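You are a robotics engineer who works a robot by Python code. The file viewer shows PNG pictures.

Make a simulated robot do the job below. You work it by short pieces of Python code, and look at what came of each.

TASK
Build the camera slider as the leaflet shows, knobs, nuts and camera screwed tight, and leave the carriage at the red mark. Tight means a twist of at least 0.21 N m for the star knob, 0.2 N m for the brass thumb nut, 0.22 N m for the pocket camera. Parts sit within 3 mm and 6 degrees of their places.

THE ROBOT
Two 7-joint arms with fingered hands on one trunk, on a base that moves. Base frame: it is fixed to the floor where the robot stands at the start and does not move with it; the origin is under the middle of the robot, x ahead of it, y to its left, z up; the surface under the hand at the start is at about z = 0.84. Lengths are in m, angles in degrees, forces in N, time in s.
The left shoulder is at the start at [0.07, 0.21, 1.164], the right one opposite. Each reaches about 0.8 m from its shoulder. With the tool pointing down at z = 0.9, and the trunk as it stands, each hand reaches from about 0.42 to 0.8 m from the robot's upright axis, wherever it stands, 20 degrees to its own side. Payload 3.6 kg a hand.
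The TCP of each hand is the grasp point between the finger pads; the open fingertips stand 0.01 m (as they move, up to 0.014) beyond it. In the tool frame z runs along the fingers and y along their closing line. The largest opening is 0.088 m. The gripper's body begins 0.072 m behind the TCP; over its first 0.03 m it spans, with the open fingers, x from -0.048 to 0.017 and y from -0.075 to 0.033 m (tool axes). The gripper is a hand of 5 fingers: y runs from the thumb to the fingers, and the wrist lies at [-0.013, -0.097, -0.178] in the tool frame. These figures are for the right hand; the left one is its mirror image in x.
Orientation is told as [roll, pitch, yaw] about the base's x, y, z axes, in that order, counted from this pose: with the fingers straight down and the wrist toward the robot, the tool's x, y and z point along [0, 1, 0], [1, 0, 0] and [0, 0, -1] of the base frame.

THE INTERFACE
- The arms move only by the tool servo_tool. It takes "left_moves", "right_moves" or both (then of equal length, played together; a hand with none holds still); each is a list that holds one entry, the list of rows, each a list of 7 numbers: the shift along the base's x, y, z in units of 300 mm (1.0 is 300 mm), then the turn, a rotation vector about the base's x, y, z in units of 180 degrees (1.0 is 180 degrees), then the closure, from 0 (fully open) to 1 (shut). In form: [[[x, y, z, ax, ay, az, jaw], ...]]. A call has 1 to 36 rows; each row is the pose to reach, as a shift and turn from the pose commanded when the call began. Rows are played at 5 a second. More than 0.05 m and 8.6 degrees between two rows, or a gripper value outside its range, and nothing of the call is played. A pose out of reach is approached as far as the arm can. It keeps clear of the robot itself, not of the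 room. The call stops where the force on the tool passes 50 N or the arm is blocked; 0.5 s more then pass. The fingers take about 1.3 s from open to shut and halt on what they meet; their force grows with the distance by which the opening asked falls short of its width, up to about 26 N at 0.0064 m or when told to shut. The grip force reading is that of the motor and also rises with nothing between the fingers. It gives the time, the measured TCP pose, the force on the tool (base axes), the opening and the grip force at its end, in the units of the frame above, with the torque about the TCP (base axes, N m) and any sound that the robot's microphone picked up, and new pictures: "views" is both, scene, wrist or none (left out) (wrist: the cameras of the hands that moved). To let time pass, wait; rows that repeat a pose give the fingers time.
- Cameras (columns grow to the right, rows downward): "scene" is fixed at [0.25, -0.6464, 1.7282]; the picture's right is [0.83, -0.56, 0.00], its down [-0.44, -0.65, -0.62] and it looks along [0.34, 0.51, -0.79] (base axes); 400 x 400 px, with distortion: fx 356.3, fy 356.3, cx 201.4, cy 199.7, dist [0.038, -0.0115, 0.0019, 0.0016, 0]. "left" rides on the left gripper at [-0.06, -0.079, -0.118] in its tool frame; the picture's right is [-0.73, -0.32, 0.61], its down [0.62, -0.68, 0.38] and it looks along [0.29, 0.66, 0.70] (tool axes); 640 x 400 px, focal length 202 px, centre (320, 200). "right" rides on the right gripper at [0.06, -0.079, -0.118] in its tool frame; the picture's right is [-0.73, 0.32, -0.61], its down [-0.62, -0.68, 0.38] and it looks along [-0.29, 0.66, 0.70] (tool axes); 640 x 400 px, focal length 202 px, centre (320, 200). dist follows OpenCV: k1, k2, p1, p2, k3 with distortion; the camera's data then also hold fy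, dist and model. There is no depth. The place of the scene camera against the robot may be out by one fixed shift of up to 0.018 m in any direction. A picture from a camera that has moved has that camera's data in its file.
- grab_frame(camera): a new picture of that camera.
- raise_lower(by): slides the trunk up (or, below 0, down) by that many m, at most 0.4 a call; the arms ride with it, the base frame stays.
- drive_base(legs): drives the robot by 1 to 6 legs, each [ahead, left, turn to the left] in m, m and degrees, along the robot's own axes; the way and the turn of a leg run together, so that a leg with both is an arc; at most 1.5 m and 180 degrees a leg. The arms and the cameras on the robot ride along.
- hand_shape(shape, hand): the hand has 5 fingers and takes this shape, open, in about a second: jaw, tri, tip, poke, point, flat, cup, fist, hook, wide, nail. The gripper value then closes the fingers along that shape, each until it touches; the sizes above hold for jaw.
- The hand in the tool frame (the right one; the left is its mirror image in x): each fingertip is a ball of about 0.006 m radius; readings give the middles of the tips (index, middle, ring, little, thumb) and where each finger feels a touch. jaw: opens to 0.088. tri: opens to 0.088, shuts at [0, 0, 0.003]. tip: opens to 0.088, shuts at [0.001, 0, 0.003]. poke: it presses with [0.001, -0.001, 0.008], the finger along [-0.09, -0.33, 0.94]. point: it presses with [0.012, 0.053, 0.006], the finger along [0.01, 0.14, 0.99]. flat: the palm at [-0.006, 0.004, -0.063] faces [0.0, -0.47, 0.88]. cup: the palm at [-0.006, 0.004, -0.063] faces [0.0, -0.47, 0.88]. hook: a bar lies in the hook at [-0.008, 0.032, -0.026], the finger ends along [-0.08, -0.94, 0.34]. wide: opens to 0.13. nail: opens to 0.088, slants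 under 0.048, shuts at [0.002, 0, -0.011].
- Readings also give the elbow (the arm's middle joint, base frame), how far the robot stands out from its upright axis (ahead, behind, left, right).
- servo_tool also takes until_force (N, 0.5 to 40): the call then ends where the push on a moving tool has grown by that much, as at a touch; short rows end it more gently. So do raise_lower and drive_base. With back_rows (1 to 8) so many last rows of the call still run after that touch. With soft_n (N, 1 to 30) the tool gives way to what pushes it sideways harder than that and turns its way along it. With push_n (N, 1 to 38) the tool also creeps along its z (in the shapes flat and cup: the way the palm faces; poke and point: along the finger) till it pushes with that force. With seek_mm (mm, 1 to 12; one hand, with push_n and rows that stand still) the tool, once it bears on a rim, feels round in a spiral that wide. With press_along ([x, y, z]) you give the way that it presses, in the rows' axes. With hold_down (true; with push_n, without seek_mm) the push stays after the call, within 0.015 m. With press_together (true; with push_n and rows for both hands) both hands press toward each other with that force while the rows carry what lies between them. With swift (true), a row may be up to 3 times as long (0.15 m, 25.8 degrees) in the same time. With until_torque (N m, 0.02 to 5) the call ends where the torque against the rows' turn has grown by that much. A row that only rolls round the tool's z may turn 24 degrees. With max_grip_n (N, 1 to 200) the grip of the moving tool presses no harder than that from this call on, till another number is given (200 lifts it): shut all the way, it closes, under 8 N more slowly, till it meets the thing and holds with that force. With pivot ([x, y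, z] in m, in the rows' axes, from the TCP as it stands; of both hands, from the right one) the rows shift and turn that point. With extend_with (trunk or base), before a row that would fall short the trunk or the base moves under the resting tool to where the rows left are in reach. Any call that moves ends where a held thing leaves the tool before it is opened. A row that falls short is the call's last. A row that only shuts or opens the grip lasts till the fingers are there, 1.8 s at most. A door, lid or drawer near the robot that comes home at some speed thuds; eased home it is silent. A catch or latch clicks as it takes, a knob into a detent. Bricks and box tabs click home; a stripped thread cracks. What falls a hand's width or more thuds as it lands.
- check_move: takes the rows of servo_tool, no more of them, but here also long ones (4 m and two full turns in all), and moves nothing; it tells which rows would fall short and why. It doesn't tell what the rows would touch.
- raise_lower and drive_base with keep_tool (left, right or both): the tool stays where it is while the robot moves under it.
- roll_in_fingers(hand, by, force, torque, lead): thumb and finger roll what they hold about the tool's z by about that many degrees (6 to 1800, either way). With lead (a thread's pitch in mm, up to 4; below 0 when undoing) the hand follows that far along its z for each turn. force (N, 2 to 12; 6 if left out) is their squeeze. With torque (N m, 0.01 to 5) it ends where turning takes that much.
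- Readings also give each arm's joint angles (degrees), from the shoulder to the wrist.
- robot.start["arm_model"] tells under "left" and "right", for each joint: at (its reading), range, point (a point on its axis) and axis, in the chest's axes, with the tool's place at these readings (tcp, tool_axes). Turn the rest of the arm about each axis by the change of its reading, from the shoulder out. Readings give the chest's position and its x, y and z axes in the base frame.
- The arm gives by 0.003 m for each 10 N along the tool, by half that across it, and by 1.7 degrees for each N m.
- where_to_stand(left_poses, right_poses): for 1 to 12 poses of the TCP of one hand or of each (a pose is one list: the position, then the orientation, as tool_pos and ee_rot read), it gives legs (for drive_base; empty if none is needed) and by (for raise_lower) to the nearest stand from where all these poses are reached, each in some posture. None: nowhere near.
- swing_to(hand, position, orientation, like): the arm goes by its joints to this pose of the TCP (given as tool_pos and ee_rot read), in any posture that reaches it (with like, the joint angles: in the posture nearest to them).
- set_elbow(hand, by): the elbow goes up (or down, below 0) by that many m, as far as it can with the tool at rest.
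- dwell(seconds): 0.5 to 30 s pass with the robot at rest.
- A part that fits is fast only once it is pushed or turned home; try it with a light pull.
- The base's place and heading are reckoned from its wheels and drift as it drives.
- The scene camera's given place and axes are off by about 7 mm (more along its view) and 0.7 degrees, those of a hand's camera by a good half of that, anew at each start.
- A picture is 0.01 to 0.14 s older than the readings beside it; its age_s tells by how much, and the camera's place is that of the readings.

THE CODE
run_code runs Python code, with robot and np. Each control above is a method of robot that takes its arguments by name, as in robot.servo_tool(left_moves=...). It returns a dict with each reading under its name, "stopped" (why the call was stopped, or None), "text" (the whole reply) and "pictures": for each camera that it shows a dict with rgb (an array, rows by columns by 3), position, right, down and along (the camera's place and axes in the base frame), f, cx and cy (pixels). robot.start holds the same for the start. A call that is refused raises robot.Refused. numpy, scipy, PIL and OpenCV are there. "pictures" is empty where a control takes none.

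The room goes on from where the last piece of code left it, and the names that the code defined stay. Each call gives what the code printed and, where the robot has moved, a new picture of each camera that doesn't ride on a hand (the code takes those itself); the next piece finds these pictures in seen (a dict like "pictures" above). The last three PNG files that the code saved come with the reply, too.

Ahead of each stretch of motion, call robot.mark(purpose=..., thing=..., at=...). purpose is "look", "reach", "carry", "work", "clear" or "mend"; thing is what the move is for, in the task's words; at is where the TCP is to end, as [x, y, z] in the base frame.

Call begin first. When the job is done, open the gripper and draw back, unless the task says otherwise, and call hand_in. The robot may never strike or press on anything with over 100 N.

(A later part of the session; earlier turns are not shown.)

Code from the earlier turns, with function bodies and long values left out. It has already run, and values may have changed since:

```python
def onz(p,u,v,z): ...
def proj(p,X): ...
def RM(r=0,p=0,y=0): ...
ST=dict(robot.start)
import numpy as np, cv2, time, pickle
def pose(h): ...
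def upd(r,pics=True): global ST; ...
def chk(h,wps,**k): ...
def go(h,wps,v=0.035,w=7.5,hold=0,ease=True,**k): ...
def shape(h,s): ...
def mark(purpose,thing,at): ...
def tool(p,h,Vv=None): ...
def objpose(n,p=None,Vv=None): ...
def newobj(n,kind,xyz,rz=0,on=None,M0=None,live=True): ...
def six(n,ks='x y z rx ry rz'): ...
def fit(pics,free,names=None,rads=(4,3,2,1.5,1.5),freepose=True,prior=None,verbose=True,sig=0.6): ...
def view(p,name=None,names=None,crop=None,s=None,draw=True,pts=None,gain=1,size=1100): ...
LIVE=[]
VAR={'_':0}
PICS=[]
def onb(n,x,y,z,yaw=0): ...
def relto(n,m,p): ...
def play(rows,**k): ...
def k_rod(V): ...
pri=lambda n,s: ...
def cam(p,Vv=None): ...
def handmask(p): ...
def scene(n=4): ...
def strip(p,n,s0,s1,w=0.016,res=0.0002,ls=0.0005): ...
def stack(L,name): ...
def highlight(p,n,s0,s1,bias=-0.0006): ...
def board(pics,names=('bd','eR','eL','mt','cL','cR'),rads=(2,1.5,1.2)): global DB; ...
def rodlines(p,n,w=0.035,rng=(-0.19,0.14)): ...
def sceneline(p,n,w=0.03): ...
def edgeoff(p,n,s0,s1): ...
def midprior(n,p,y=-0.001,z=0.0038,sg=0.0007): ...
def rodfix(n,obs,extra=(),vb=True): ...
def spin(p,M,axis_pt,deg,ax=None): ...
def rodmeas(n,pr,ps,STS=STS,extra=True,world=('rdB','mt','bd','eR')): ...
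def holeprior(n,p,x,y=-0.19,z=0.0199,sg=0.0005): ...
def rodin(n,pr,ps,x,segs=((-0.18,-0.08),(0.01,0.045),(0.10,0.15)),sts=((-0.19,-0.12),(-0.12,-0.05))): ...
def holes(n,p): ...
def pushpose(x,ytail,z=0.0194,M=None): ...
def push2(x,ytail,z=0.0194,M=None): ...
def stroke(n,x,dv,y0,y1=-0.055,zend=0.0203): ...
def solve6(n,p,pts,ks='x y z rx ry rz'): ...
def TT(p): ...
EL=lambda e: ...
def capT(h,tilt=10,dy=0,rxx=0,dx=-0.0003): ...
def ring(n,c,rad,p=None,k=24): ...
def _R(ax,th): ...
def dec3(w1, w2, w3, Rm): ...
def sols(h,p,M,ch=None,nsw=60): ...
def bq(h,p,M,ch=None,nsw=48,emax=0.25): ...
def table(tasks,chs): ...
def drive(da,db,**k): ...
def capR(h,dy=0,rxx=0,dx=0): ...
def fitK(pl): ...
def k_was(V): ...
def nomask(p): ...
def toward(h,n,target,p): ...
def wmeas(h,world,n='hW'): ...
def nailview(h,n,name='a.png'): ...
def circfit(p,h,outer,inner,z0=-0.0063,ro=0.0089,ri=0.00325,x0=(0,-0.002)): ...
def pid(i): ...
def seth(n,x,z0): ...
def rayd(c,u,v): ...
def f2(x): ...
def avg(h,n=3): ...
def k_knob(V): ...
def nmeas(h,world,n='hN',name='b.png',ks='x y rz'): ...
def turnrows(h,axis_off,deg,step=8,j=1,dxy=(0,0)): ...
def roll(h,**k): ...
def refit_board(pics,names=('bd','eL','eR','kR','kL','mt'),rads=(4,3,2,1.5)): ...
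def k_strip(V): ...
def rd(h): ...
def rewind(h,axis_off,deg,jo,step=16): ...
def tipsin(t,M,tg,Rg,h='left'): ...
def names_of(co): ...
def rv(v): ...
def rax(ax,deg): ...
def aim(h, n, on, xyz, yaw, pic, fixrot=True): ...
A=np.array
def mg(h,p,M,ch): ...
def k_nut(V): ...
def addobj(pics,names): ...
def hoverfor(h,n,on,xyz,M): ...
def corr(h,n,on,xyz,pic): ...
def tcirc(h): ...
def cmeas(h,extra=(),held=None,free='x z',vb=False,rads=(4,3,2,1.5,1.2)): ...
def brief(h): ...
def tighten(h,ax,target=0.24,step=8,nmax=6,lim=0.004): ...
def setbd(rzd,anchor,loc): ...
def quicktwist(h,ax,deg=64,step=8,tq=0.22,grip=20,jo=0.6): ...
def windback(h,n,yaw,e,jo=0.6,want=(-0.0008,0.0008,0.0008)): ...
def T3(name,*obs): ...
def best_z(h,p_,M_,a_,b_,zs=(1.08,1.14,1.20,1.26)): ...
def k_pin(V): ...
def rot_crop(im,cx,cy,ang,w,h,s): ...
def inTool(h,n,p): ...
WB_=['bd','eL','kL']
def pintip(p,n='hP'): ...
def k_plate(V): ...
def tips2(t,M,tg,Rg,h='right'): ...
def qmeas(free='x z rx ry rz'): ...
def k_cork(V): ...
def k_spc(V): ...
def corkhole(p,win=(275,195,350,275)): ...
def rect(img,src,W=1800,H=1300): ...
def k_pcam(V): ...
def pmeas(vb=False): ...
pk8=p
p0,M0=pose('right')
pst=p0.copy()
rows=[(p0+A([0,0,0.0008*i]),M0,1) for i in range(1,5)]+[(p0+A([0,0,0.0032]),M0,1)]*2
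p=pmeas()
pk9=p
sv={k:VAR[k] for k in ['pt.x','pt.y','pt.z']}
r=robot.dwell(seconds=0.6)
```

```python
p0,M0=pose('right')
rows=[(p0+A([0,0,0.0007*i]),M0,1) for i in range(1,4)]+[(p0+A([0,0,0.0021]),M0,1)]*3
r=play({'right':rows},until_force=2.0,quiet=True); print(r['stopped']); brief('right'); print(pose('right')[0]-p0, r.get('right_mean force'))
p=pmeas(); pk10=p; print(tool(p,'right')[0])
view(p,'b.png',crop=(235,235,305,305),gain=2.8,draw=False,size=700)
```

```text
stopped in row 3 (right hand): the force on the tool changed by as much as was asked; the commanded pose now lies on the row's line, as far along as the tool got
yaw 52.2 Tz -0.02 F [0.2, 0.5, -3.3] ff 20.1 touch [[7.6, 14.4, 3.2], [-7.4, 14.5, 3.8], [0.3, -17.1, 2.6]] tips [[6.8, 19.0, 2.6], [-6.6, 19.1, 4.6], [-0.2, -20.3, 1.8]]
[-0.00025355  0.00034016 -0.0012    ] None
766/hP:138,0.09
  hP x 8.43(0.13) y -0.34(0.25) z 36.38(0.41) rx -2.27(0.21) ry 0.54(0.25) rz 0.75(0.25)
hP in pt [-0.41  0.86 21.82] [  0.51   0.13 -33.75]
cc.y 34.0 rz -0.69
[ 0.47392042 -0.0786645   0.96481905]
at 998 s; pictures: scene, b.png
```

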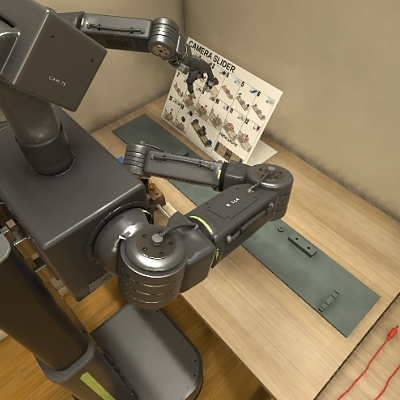

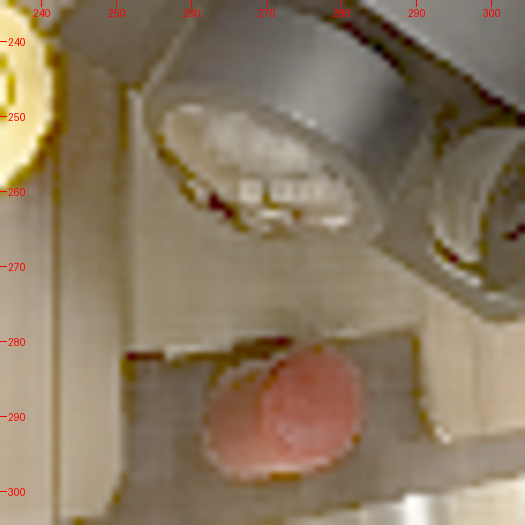

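```python
p0,M0=pose('right'); print(p0-pst)
pl_=p0-A([0,0,0.0016])
r=play({'right':[(pl_,M0,1),(pl_,M0,1),(pl_,M0,0.5),(pl_,M0,0.42)]},quiet=True); brief('right')
LIVE.remove('hP'); newobj('pc','pcam',A([0,0,0.0198]),-34,on='pt')
r=go('right',[(pl_+A([0,0,0.02]),M0,0.4),(pl_+A([0.004,-0.008,0.032]),RM(0,0,62),0.2)],quiet=True)
shape('right','tip')
def kmeas(vb=False,free='z rz rx ry',rads=(5,4,3,2,1.5,1.2)):
    p=cmeas('right',extra=['tN','tF','pR','pL'],vb=vb)
    fit([p],six('pc',free),names=['pc'],rads=rads,freepose=False)
    print('cc.y',round(VAR['cc.y']*1000,1),'rz',round(VAR['cc.rz'],2)); return p
p=kmeas(free='x y z rz rx ry'); pk11=p; print(ST['right_fingertips'])
view(p,'a.png',names=['pc','cc','gN','gF','tN','tF','pL','pR','pt'],crop=(190,150,360,320),gain=1.8)
```

```text
[-0.00025355  0.00034016  0.002     ]
yaw 52.2 Tz -0.01 F [0.8, 0.3, -1.1] ff 0.1 touch [[7.6, 14.4, 3.2], [-7.4, 14.5, 3.8], [0.3, -17.1, 2.6]] tips [[7.2, 32.4, 2.9], [-6.3, 30.2, 2.8], [0.6, -32.4, 3.1]]
769/pc:162,0.12
  pc x -0.93(0.21) y 1.40(0.33) z 20.18(0.34) rz -33.94(0.37) rx 0.06(0.45) ry -0.02(0.35)
cc.y 33.9 rz -0.8
[[0.0003, 0.047, 0.0025], [-0.0082, -0.0036, -0.0362], [-0.0207, -0.0063, -0.0461], [-0.0317, -0.0076, -0.0527], [0.0001, -0.0495, 0.0007]]
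at 1002 s; pictures: scene, a.png
```

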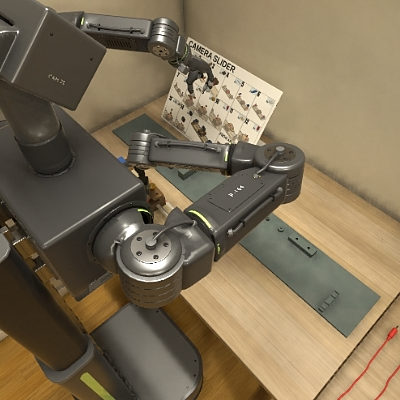

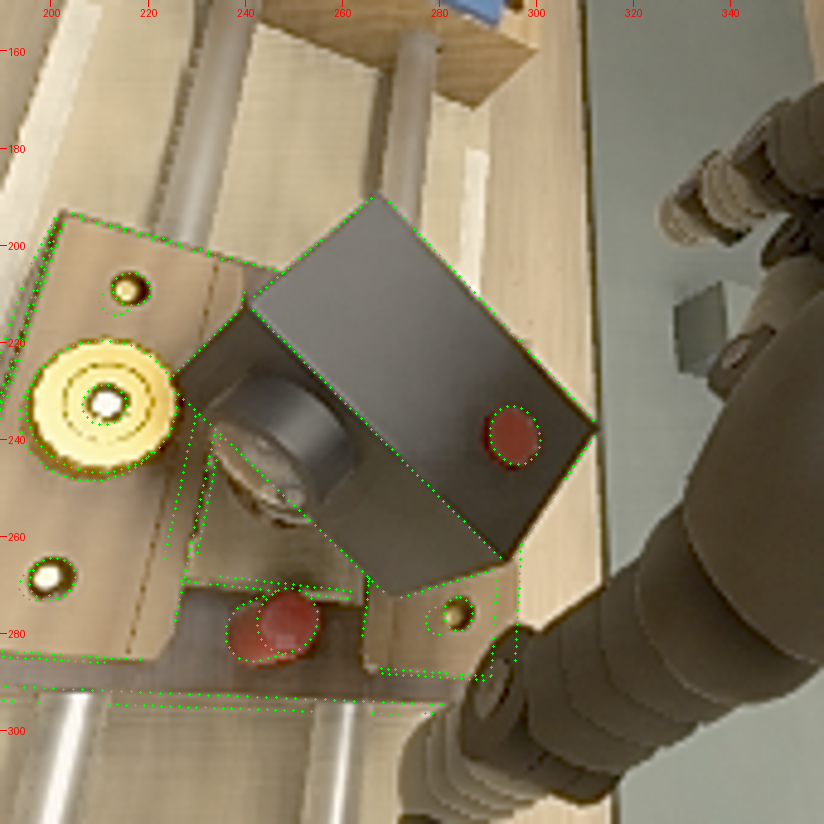

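```python
VAR['pt.x']=-0.0001; VAR['pt.y']=-0.0002; VAR['pc.x']=0; VAR['pc.y']=0; VAR['pc.rx']=0; VAR['pc.ry']=0
tv,Mv=tool(p,'right'); p0,M0=pose('right'); offc=p0-tv; print(offc)
ax,Rc=objpose('pc'); yawc=np.degrees(np.arctan2(Rc[1,0],Rc[0,0])); print(ax,yawc)
Mc=RM(0,0,90); ball=A([0.0003,0.0475,0.0025]); Rk=0.032
ztop=ax[2]+VAR['pc.H']
def crankpose(th,z,R=Rk):
    return A([ax[0]+R*np.cos(np.radians(th)),ax[1]+R*np.sin(np.radians(th)),z])-Mc@ball+offc
th0=yawc-28; zb=ztop-0.011
wps=[(crankpose(th0,ztop+0.016),Mc,0),(crankpose(th0,zb),Mc,0)]
rows=[(crankpose(th0-10*i,zb-0.0015*10*i/360),Mc,0) for i in range(1,14)]
print(chk('right',wps+rows+[(crankpose(th0-130-30*i,zb),Mc,0) for i in range(1,9)]))
mark('work','pocket camera',wps[-1][0])
r=go('right',wps,v=0.02,quiet=True); brief('right')
p=kmeas(free='z rz'); pk12=p
tv,Mv=tool(p,'right'); b_=tv+Mv@A(ST['right_fingertips'][0]); ax,Rc=objpose('pc'); print('ball in camera frame',np.round(Rc.T@(b_-ax)*1000,1))
view(p,'a.png',names=['pc','cc','gN','gF','tN','tF','pL','pR','pt'],crop=(200,110,400,310),gain=1.8)
```

```text
[-0.00117034 -0.00034121  0.00128096]
[ 0.46508178 -0.07307409  0.9272802 ] 52.09333292457352
every row is in reach
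right fingertips at the last pose, as now bent (base frame): [[0.5, 0.005, 0.959], [0.515, -0.043, 1.001], [0.528, -0.044, 1.009], [0.538, -0.043, 1.014], [0.513, -0.09, 0.961]]
yaw 89.9 Tz 0.01 F [0.4, 0.4, 0.2] ff 0.2 touch [[7.6, 14.4, 3.2], [-7.4, 14.5, 3.8], [0.3, -17.1, 2.6]] tips [[-0.8, 46.2, 3.0], [-7.7, -3.6, -39.3], [0.1, -49.5, 0.7]]
772/pc:191,0.15
  pc z 20.26(0.10) rz -33.91(0.25)
cc.y 34.1 rz -0.58
ball in camera frame [ 27.1 -15.9  31.3]
at 1006 s; pictures: scene, a.png
```

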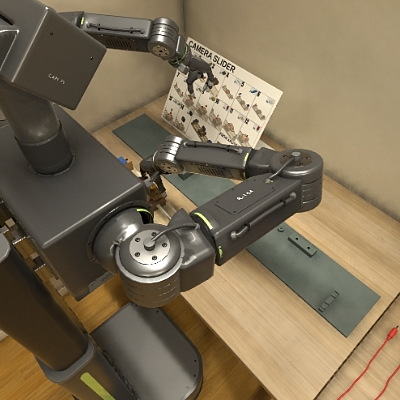

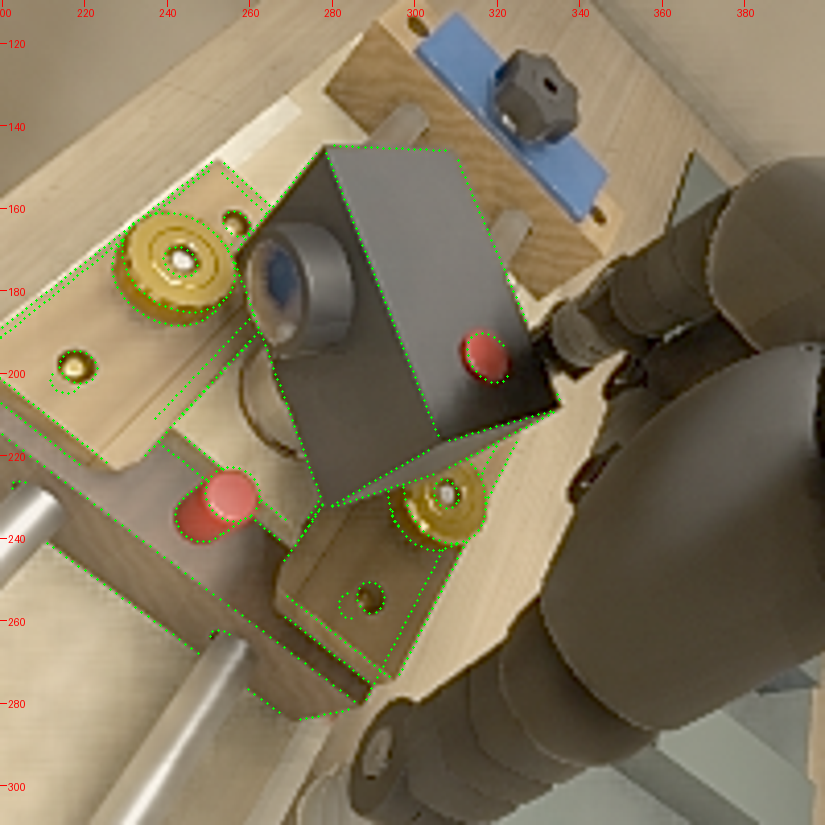

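```python
ax,Rc=objpose('pc'); offc=offc+A([0,0,-0.001]); TH=[th0]
def crank(deg,step=10,f=2.5):
    n=int(round(deg/step)); t0=TH[0]
    rows=[(crankpose(t0-step*i,zb-0.0015*(th0-(t0-step*i))/360),Mc,0) for i in range(1,n+1)]
    r=play({'right':rows},until_force=f,quiet=True); print(r['stopped']); brief('right')
    if r['stopped']:
        q=pose('right')[0]+Mc@ball-offc-ax; a=np.degrees(np.arctan2(q[1],q[0]))
        import re; k=int(re.search(r'row (\d+)',r['stopped']).group(1)); g=t0-step*k; TH[0]=g+((a-g+180)%360-180)
    else: TH[0]=t0-step*n
    VAR['pc.rz']=TH[0]+46-86.1; VAR['pc.z']=0.0202-0.0015*(yawc-(TH[0]+46))/360
    p=kmeas(free='z rz',rads=(8,6,4,3,2,1.5,1.2))
    tv,Mv=tool(p,'right'); b_=tv+Mv@A(ST['right_fingertips'][0]); a_,Rc=objpose('pc'); print('TH',TH[0],'ball in camera frame',np.round(Rc.T@(b_-a_)*1000,1),'axis shift',np.round((a_-ax)*1000,1))
    view(p,'a.png',names=['pc','cc','gN','gF','tN','tF','pL','pR','pt'],crop=(190,90,410,310),gain=1.8)
    return p
pk13=crank(130)
```

```text
None
yaw 89.7 Tz -0.07 F [1.1, 0.3, 0.6] ff 0.0 touch [[3.5, 53.7, 6.7], None, None] tips [[-0.3, 47.9, 2.2], [-7.7, -3.6, -39.3], [0.1, -49.5, 0.7]]
775/pc:57,0.39
  pc z 15.33(0.22) rz -139.09(0.84)
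cc.y 34.0 rz -0.46
TH -105.90666707542648 ball in camera frame [ 19.9 -24.9  34.2] axis shift [-0.  -0.1 -4.9]
at 1011 s; pictures: scene, a.png
```

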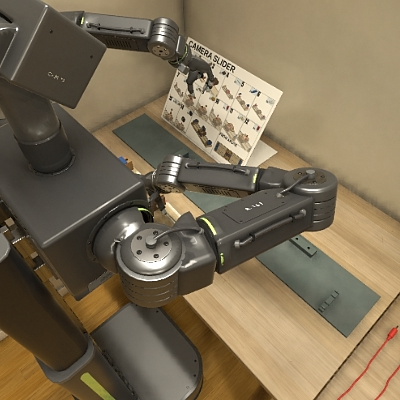

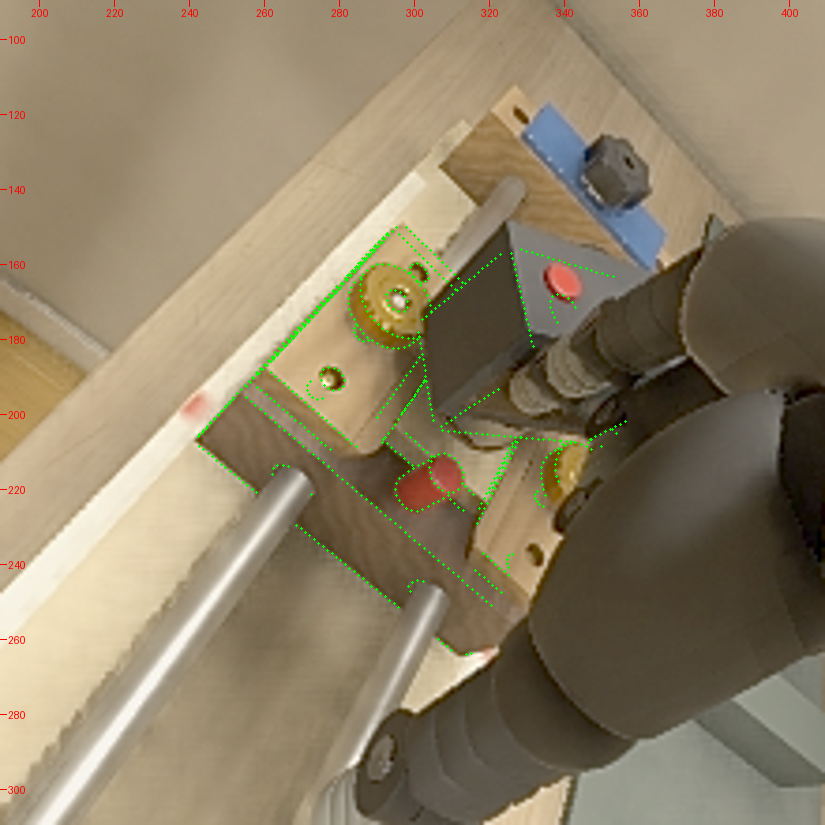

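```python
VAR['pc.z']=0.0197; VAR['pc.rz']=-149
fit([pk13],['pc.rz'],names=['pc'],rads=(4,3,2,1.5),freepose=False)
fit([pk13],['pc.rz','pc.z'],names=['pc'],rads=(1.5,1.2),freepose=False)
def crank(deg,step=10,f=2.5):
    n=int(round(deg/step)); t0=TH[0]
    rows=[(crankpose(t0-step*i,zb-0.0015*(th0-(t0-step*i))/360),Mc,0) for i in range(1,n+1)]
    r=play({'right':rows},until_force=f,quiet=True); print(r['stopped']); brief('right')
    if r['stopped']:
        q=pose('right')[0]+Mc@ball-offc-ax; a=np.degrees(np.arctan2(q[1],q[0]))
        import re; k=int(re.search(r'row (\d+)',r['stopped']).group(1)); g=t0-step*k; TH[0]=g+((a-g+180)%360-180)
    else: TH[0]=t0-step*n
    VAR['pc.rz']=TH[0]+44-86.1; VAR['pc.z']=0.0202-0.0015*(yawc-(TH[0]+44))/360
    p=kmeas(free='rz',rads=(5,4,3,2,1.5))
    fit([p],['pc.rz','pc.z'],names=['pc'],rads=(2,1.5,1.2),freepose=False)
    tv,Mv=tool(p,'right'); b_=tv+Mv@A(ST['right_fingertips'][0]); a_,Rc=objpose('pc'); print('TH',TH[0],'ball in camera frame',np.round(Rc.T@(b_-a_)*1000,1),'axis shift',np.round((a_-ax)*1000,1))
    view(p,'a.png',names=['pc','cc','gN','gF','tN','tF','pL','pR','pt'],crop=(190,90,410,310),gain=1.8)
    return p
pk14=crank(15*35,step=15)
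```

```text
775/pc:55,0.52
  pc rz -149.81(0.71)
775/pc:50,0.46
  pc rz -150.17(0.71) z 19.43(0.29)
stopped in row 13 (right hand): the force on the tool changed by as much as was asked; the commanded pose now lies on the row's line, as far along as the tool got
yaw 90.0 Tz 0.03 F [-0.8, 0.5, 0.3] ff 0.1 touch [[-4.3, 35.3, 4.3], None, None] tips [[1.0, 40.5, 3.4], [-7.7, -3.6, -39.3], [0.1, -49.5, 0.7]]
778/pc:79,0.78
  pc rz -318.03(0.62)
cc.y 33.5 rz 1.74
778/pc:84,0.39
  pc rz -318.35(0.51) z 17.16(0.19)
TH -281.71075036141036 ball in camera frame [ 15.8 -20.3  31.3] axis shift [-0.  -0.6 -3.1]
at 1016 s; pictures: scene, a.png
```

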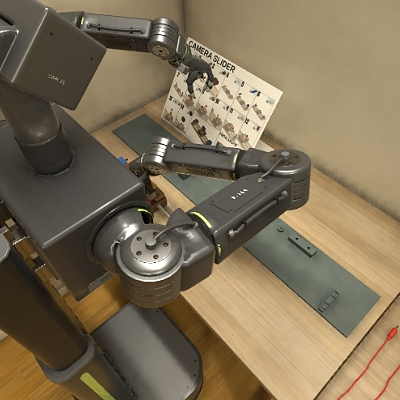

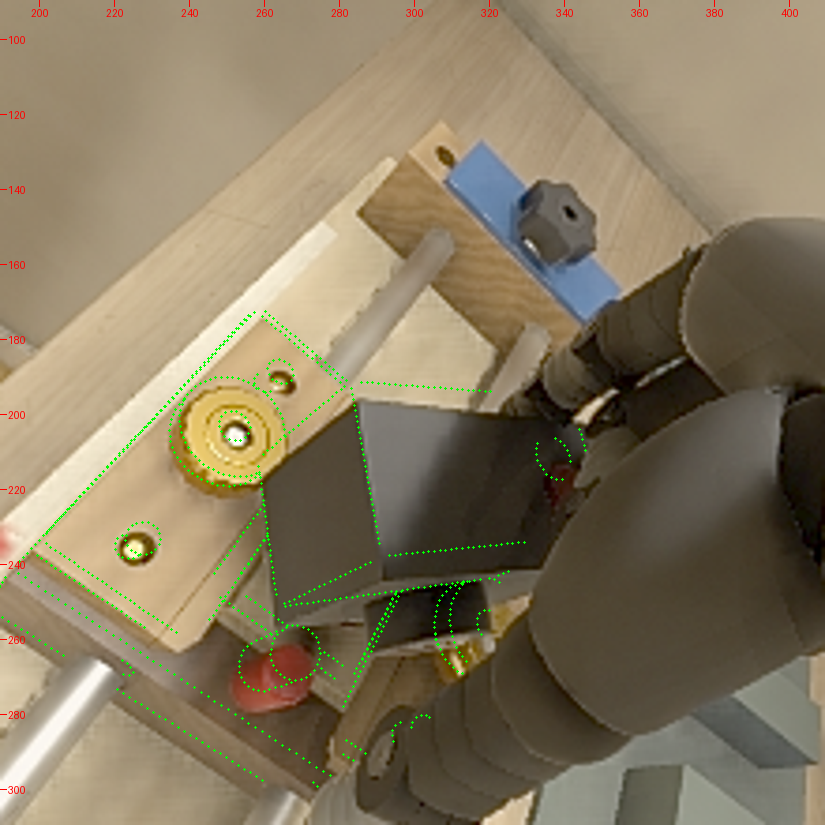

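```python
p=pk14
best=None
for y in (0.024,0.027,0.030):
    VAR['cc.y']=y; VAR['cc.rz']=-0.6
    for k in list(VAR):
        if k.startswith('r%d.'%0): pass
    fit([p],['cc.y','cc.rz'],names=WB_+['cc','gN','gF','tN','pR'],rads=(5,4,3,2,1.5),verbose=2)
VAR['pc.z']=0.019; VAR['pc.rz']=-320
fit([p],['pc.rz'],names=['pc'],rads=(5,4,3,2,1.5),freepose=False)
fit([p],['pc.rz','pc.z'],names=['pc'],rads=(2,1.5,1.2),freepose=False)
tv,Mv=tool(p,'right'); b_=tv+Mv@A(ST['right_fingertips'][0]); a_,Rc=objpose('pc'); print('TH',TH[0],'ball in camera frame',np.round(Rc.T@(b_-a_)*1000,1),'axis shift',np.round((a_-ax)*1000,1), tv-pose('right')[0], ST['right_grip_width'])
view(p,'a.png',names=['pc','cc','gN','gF','tN','tF','pL','pR','pt','eL','kL','bd'],crop=(190,90,410,310),gain=1.8)
```

```text
778/bd:80,0.29 778/cc:142,0.75 778/eL:93,0.24 778/gF:11,1.54 778/gN:118,0.67 778/kL:47,0.18 778/pR:23,0.35 778/tN:54,0.57
  cc y 23.19(0.44) rz 0.89(0.19)
  r184 x 0.58(0.15) y -0.54(0.51) z 0.22(0.27) rx -0.07(0.08) ry -0.08(0.08) rz -0.08(0.06)
778/bd:57,0.73 778/cc:167,0.20 778/eL:92,0.38 778/gF:15,0.44 778/gN:138,0.14 778/kL:47,0.15 778/pR:38,0.50 778/tN:69,0.40
  cc y 30.39(0.38) rz 0.01(0.14)
  r184 x -0.23(0.11) y 0.56(0.45) z -1.03(0.24) rx 0.01(0.08) ry -0.02(0.09) rz -0.10(0.08)
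778/bd:57,0.73 778/cc:167,0.21 778/eL:92,0.38 778/gF:15,0.44 778/gN:138,0.14 778/kL:47,0.15 778/pR:38,0.50 778/tN:69,0.40
  cc y 30.40(0.38) rz 0.01(0.14)
  r184 x -0.23(0.11) y 0.57(0.45) z -1.03(0.24) rx 0.00(0.08) ry -0.02(0.09) rz -0.10(0.08)
778/pc:103,0.55
  pc rz -311.52(0.24)
778/pc:84,0.39
  pc rz -311.52(0.25) z 18.67(0.25)
TH -281.71075036141036 ball in camera frame [ 17.4 -23.7  29. ] axis shift [-0.2 -3.7 -1.6] [-0.00067175  0.00135037 -0.00180425] 0.0803
at 1016 s; pictures: a.png
```

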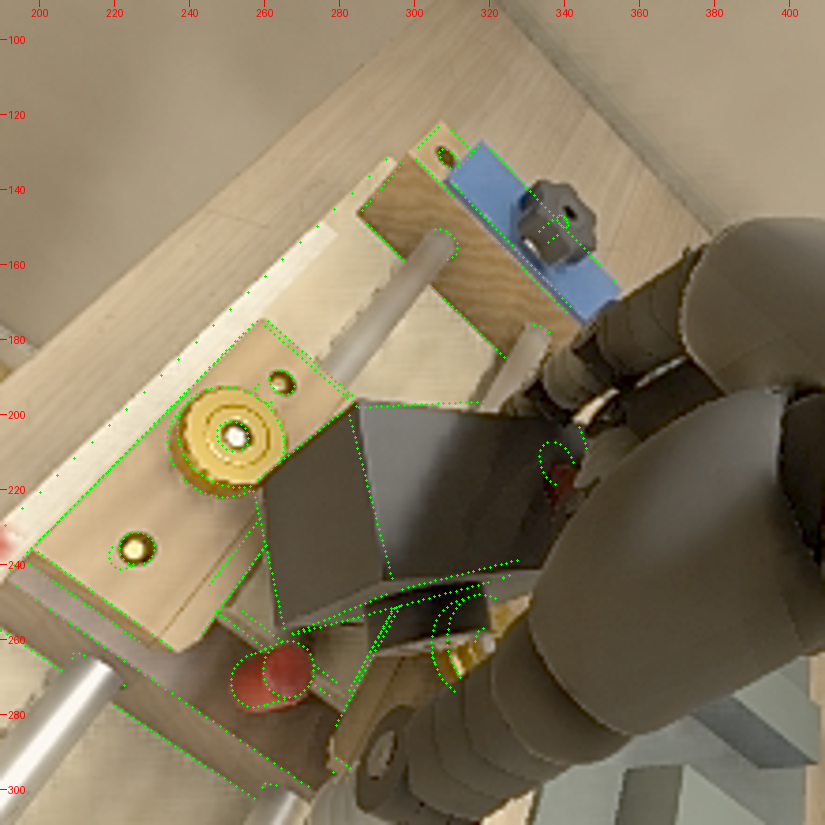

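```python
print(ST['right_touch'], ST['right_fingertips'][0])
p0,M0=pose('right')
mark('mend','pocket camera',p0+A([-0.004,0.002,0]))
pn=p0+A([-0.004,0.002,0])
r=play({'right':[(pn,Mc,0),(pn,Mc,0)]},quiet=True); brief('right'); print(r.get('right_touch'), r['right_grip_width'])
p=kmeas(free='rz',rads=(3,2,1.5)); pk15=p
fit([p],['pc.rz','pc.z','pc.x','pc.y'],names=['pc'],rads=(3,2,1.5,1.2),freepose=False)
tv,Mv=tool(p,'right'); b_=tv+Mv@A(ST['right_fingertips'][0]); a_,Rc=objpose('pc'); print('ball in camera frame',np.round(Rc.T@(b_-a_)*1000,1),'axis shift',np.round((a_-ax)*1000,1), tv-pose('right')[0])
view(p,'a.png',names=['pc','cc','gN','gF','tN','tF','pL','pR','pt'],crop=(230,150,380,300),gain=2.2)
```

```text
[[-0.0043, 0.0353, 0.0043], None, None, None, None] [0.001, 0.0405, 0.0034]
yaw 89.8 Tz 0.01 F [-0.1, -0.3, 0.5] ff 0.0 touch [[-4.3, 35.3, 4.3], None, None] tips [[0.3, 49.0, 1.4], [-7.7, -3.6, -39.3], [0.1, -49.5, 0.7]]
None 0.0774
781/pc:106,0.49
  pc rz -311.83(0.22)
cc.y 30.3 rz -0.09
781/pc:97,0.42
  pc rz -313.19(0.58) z 18.98(0.52) x -0.65(0.38) y -0.30(0.20)
ball in camera frame [ 28.4 -27.9  31.7] axis shift [ 0.1 -4.5 -1.3] [-0.0010194   0.00075641 -0.00090907]
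at 1017 s; pictures: scene, a.png
```

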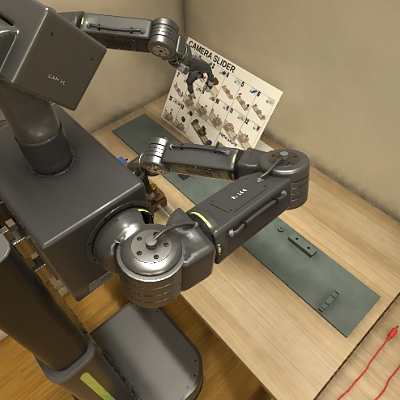

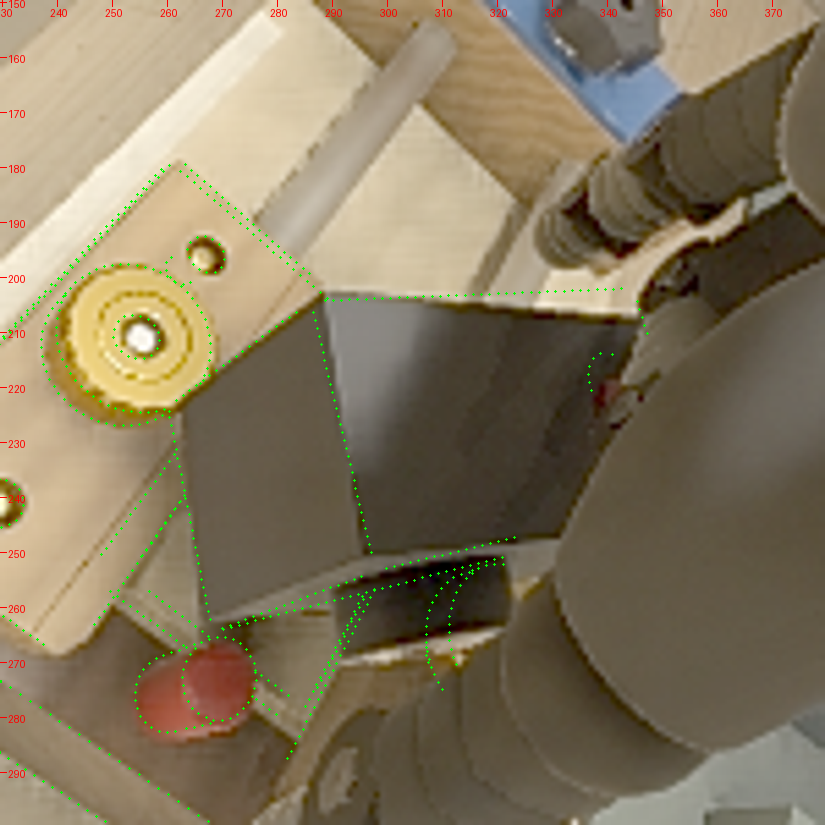

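```python
for rz0 in (-317,-321):
    VAR.update({'pc.x':0,'pc.y':0,'pc.z':0.019,'pc.rz':rz0,'pc.rx':0,'pc.ry':0})
    fit([p],six('pc','x y rz'),names=['pc'],rads=(3,2,1.5,1.2),freepose=False)
    fit([p],six('pc'),names=['pc'],rads=(2,1.5,1.2),freepose=False)
view(p,'a.png',names=['pc'],crop=(230,150,380,300),gain=2.2)
```

```text
781/pc:124,0.19
  pc x -1.59(0.10) y -1.65(0.09) rz -319.37(0.25)
781/pc:124,0.16
  pc x -1.61(0.32) y -1.84(0.17) z 18.52(0.56) rx -0.20(0.26) ry 0.53(0.29) rz -319.32(0.34)
781/pc:74,0.25
  pc x 0.90(0.20) y 0.55(0.17) rz -319.18(0.64)
781/pc:92,0.23
  pc x 0.99(1.01) y 1.79(0.57) z 20.98(2.55) rx 0.87(0.46) ry -1.54(1.28) rz -318.12(0.57)
at 1017 s; pictures: a.png
```

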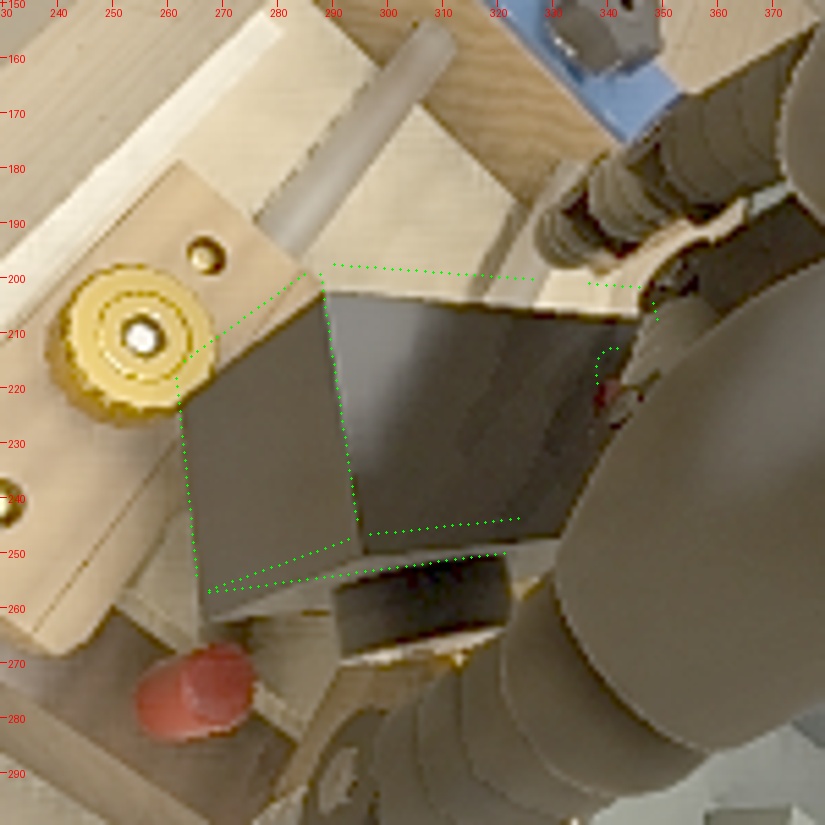

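```python
VAR.update({'pc.x':0,'pc.y':0,'pc.z':0.0189,'pc.rz':-319.3,'pc.rx':0,'pc.ry':0,'pt.x':0.0016,'pt.y':-0.0018})
tv,Mv=tool(p,'right'); offc=A([0.0008,-0.001,0.001]); ball=A([0.0003,0.0482,0.0025])
def crank(deg,step=12,f=3.5,R=0.033):
    global ax
    a_,Rc=objpose('pc'); c_,_=onb('cc',0,0,0); ax=A([(a_[0]+c_[0])/2,(a_[1]+c_[1])/2,a_[2]])
    yaw0=VAR['pc.rz']+VAR['pt.rz']+VAR['cc.rz']+VAR['bd.rz']; z0=VAR['pc.z']; rz0=VAR['pc.rz']
    t0=yaw0-44; zb=a_[2]+VAR['pc.H']-0.011
    n=int(round(deg/step))
    rows=[(crankpose(t0-step*i,zb-0.0015*step*i/360,R),Mc,0) for i in range(0,n+1)]
    r=play({'right':rows},until_force=f,quiet=True); print(r['stopped']); brief('right')
    done=step*n
    if r['stopped']:
        q=pose('right')[0]+Mc@ball-offc-ax; a=np.degrees(np.arctan2(q[1],q[0]))
        import re; k=int(re.search(r'row (\d+)',r['stopped']).group(1)); g=t0-step*(k-1); done=t0-(g+((a-g+180)%360-180))
    print('done',done)
    VAR['pc.rz']=rz0-done+3; VAR['pc.z']=z0-0.0015*done/360
    return kfit()
def kfit(p=None,dy=(-0.006,0,0.006),drz=(-12,-6,0,6,12)):
    import io,contextlib
    if p is None: p=avg('right')
    y0=VAR['cc.y']; res=[]
    def run(fr,names,rads,**k):
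        s=io.StringIO()
        with contextlib.redirect_stdout(s): fit([p],fr,names=names,rads=rads,**k)
        import re; L=re.findall(r'/(\w+):(\d+),([\d.]+)',s.getvalue()); n=sum(int(x[1]) for x in L)
        return sum(int(x[1])/(0.25+float(x[2])) for x in L),s.getvalue()
    for d in dy:
        VAR['cc.y']=y0+d; VAR['cc.rz']=-0.5
        sc,t=run(['cc.y','cc.rz'],WB_+['cc','gN','gF','tN','tF','pR'],(5,4,3,2,1.5,1.2)); res.append((sc,dict(VAR),t))
    b=max(res,key=lambda x:x[0]); VAR.update(b[1]); print(b[2].strip())
    V0=dict(VAR); res=[]
    for d in drz:
        for px,py in ((0,0),(0.0015,0.0015),(-0.0015,0.0015),(0.0015,-0.0015),(-0.0015,-0.0015)):
            VAR.update(V0); VAR['pc.rz']+=d; VAR['pt.x']=px; VAR['pt.y']=py
            sc,t=run(['pt.x','pt.y','pc.rz'],['pc'],(3,2,1.5,1.2),freepose=False); res.append((sc,dict(VAR),t))
    b=max(res,key=lambda x:x[0]); VAR.update(b[1]); print(b[2].strip())
    V1=dict(VAR); fit([p],['pt.x','pt.y','pc.rz','pc.z'],names=['pc'],rads=(1.5,1.2),freepose=False); VAR.update(V1)
    tv,Mv=tool(p,'right'); b_=tv+Mv@A(ST['right_fingertips'][0]); a_,Rc=objpose('pc'); print('z model',VAR['pc.z'],'ball in camera frame',np.round(Rc.T@(b_-a_)*1000,1))
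    view(p,'a.png',names=['pc','cc','gN','gF','tN','tF','pL','pR'],crop=(190,90,410,310),gain=1.8)
    return p
mark('work','pocket camera',pose('right')[0])
pk16=crank(384)
```

```text
stopped in row 30 (right hand): the force on the tool changed by as much as was asked; the commanded pose now lies on the row's line, as far along as the tool got
yaw 89.9 Tz 0.02 F [-1.6, 1.9, -0.7] ff 0.1 touch [[-2.8, 44.1, 1.5], None, None] tips [[0.2, 46.3, 2.3], [-7.7, -3.6, -39.3], [0.1, -49.5, 0.7]]
done 333.16252514327454
784/bd:42,0.81 784/cc:193,0.19 784/eL:91,0.41 784/gF:4,0.66 784/gN:182,0.18 784/kL:32,0.13 784/pR:36,0.42 784/tN:66,0.36
  cc y 28.70(0.39) rz -0.23(0.13)
784/pc:54,0.33
  pt x 0.52(0.26) y -2.22(0.17)
  pc rz -632.11(0.65)
784/pc:57,0.32
  pt x 0.43(0.42) y -2.41(0.59)
  pc rz -632.04(0.68) z 17.87(1.08)
z model 0.017511822811903024 ball in camera frame [ 14.8 -30.1  30.3]
at 1026 s; pictures: scene, a.png
```

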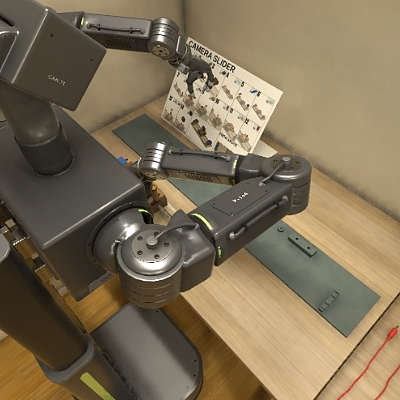

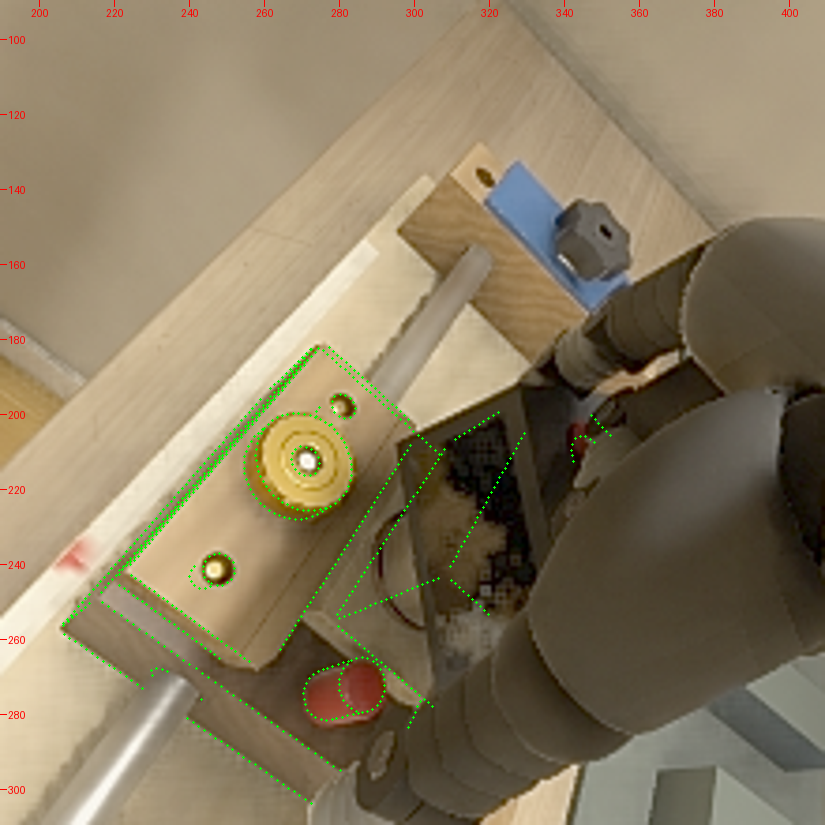

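```python
VAR['pc.rz']=-592; VAR['pc.z']=0.0178
p=kfit(pk16,dy=(0,),drz=(-20,-15,-10,-5,0,5,10,15))
view(p,'b.png',crop=(270,160,380,290),gain=2.2,draw=False)
```

```text
784/bd:43,0.77 784/cc:192,0.19 784/eL:92,0.41 784/gF:4,0.66 784/gN:178,0.18 784/kL:32,0.13 784/pR:36,0.43 784/tN:66,0.36
  cc y 28.68(0.39) rz -0.23(0.13)
784/pc:56,0.33
  pt x -0.92(0.21) y 0.36(0.33)
  pc rz -614.34(0.56)
784/pc:58,0.40
  pt x -0.46(0.52) y 0.84(0.84)
  pc rz -614.32(0.57) z 16.88(1.22)
z model 0.0178 ball in camera frame [  4.2 -30.3  30. ]
at 1026 s; pictures: a.png, b.png
```

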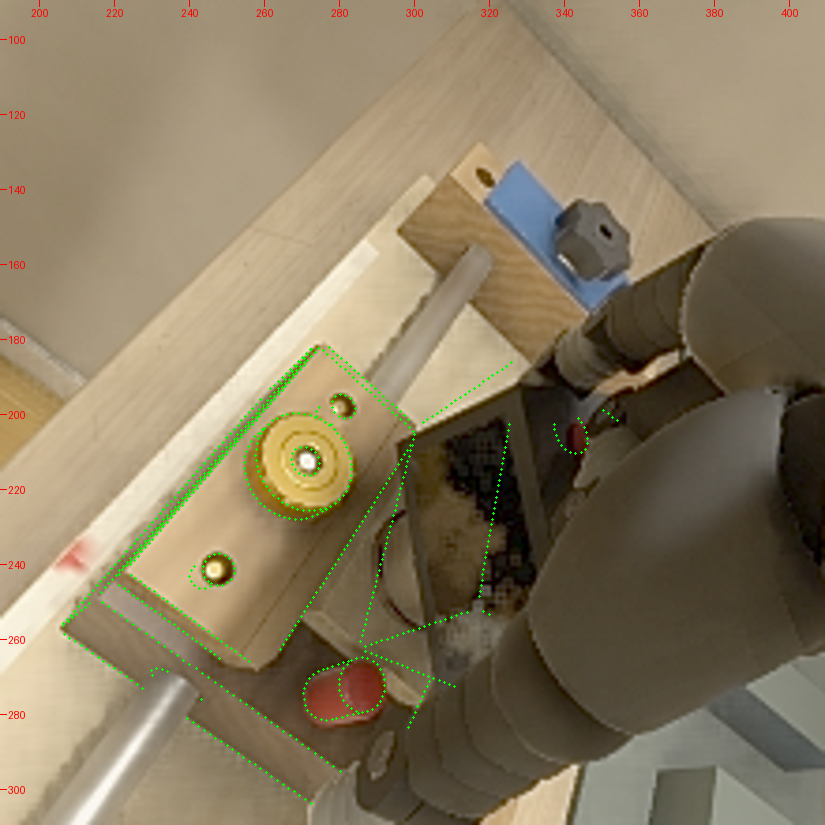

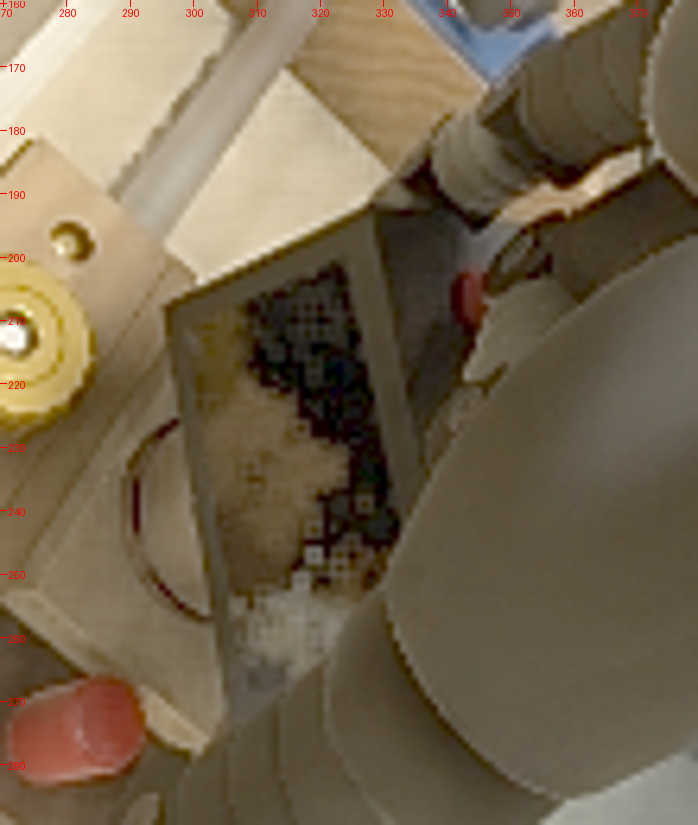

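```python
zb_=0.9071+0.0178
a1=onz(cam(p),295.7,207.5,zb_); a2=onz(cam(p),305,272,zb_); b1=onz(cam(p),328.3,192,zb_+0.041); b2=onz(cam(p),335,238,zb_+0.041)
print(a1,a2,b1,b2); d=a2-a1; ang=np.degrees(np.arctan2(d[1],d[0])); print(ang, np.degrees(np.arctan2(*(b2-b1)[1::-1])))
yw=ang-90; rzp=yw-(VAR['pt.rz']+VAR['cc.rz']+VAR['bd.rz']); rzp=(rzp+592+180)%360-180-592; print(rzp)
VAR['pc.rz']=rzp; p=kfit(pk16,dy=(0,),drz=(-3,0,3))
```

```text
[ 0.4400512  -0.06052238  0.9249    ] [ 0.47405253 -0.10632308  0.9249    ] [ 0.44508153 -0.05948234  0.9659    ] [ 0.4646943  -0.09101609  0.9659    ]
-53.41070472461345 -58.11998647373623
-590.0097589723118
784/bd:43,0.78 784/cc:191,0.18 784/eL:92,0.42 784/gF:6,0.79 784/gN:177,0.18 784/kL:32,0.13 784/pR:36,0.42 784/tN:66,0.36
  cc y 28.68(0.40) rz -0.23(0.13)
784/pc:53,0.33
  pt x -0.22(0.23) y -1.78(0.35)
  pc rz -592.33(0.89)
784/pc:54,0.36
  pt x -0.41(0.46) y -2.05(0.79)
  pc rz -592.34(0.85) z 18.12(1.00)
z model 0.0178 ball in camera frame [ -8.2 -31.8  30. ]
at 1026 s; pictures: a.png
```

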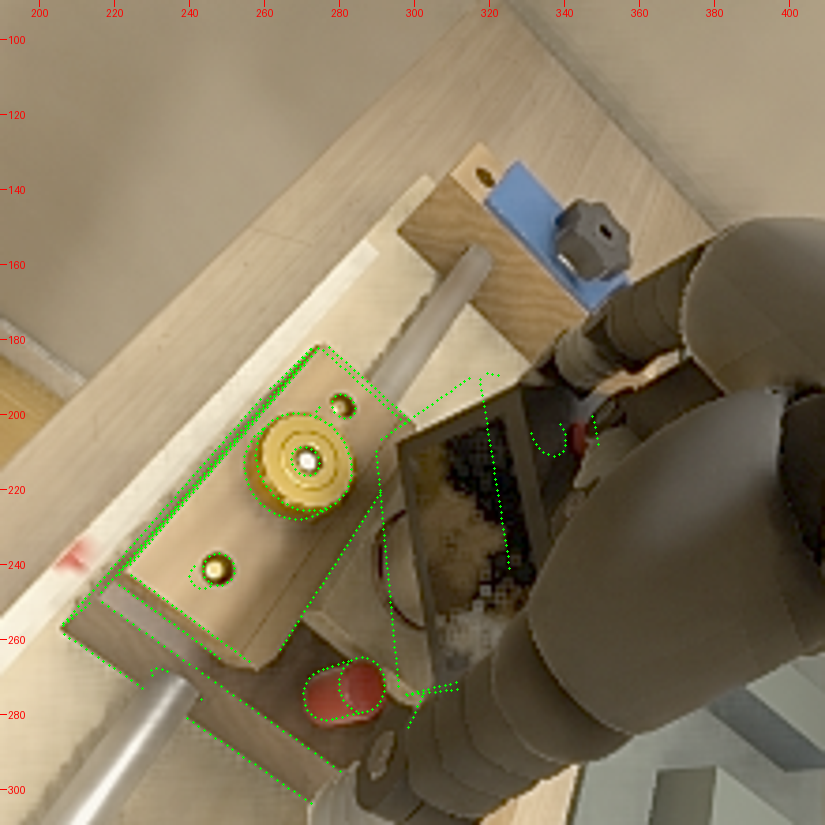

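```python
pr=avg('right',6); view(pr,'a.png',crop=(255,150,395,300),gain=2.0,draw=False)
pl=avg('left',4); u=proj(cam(pl),A([0.465,-0.078,0.95])); print(u)
view(pl,'b.png',draw=False)
s=scene(); u=proj(cam(s),A([0.465,-0.078,0.95])); print(u)
view(s,'c.png',crop=(int(u[0]-35),int(u[1]-35),int(u[0]+35),int(u[1]+35)),gain=1.6,names=['pc','cc','tF'])
```

```text
[1298.2436976  1025.58410623]
[138.91891767 185.75889957]
at 1029 s; pictures: a.png, b.png, c.png
```

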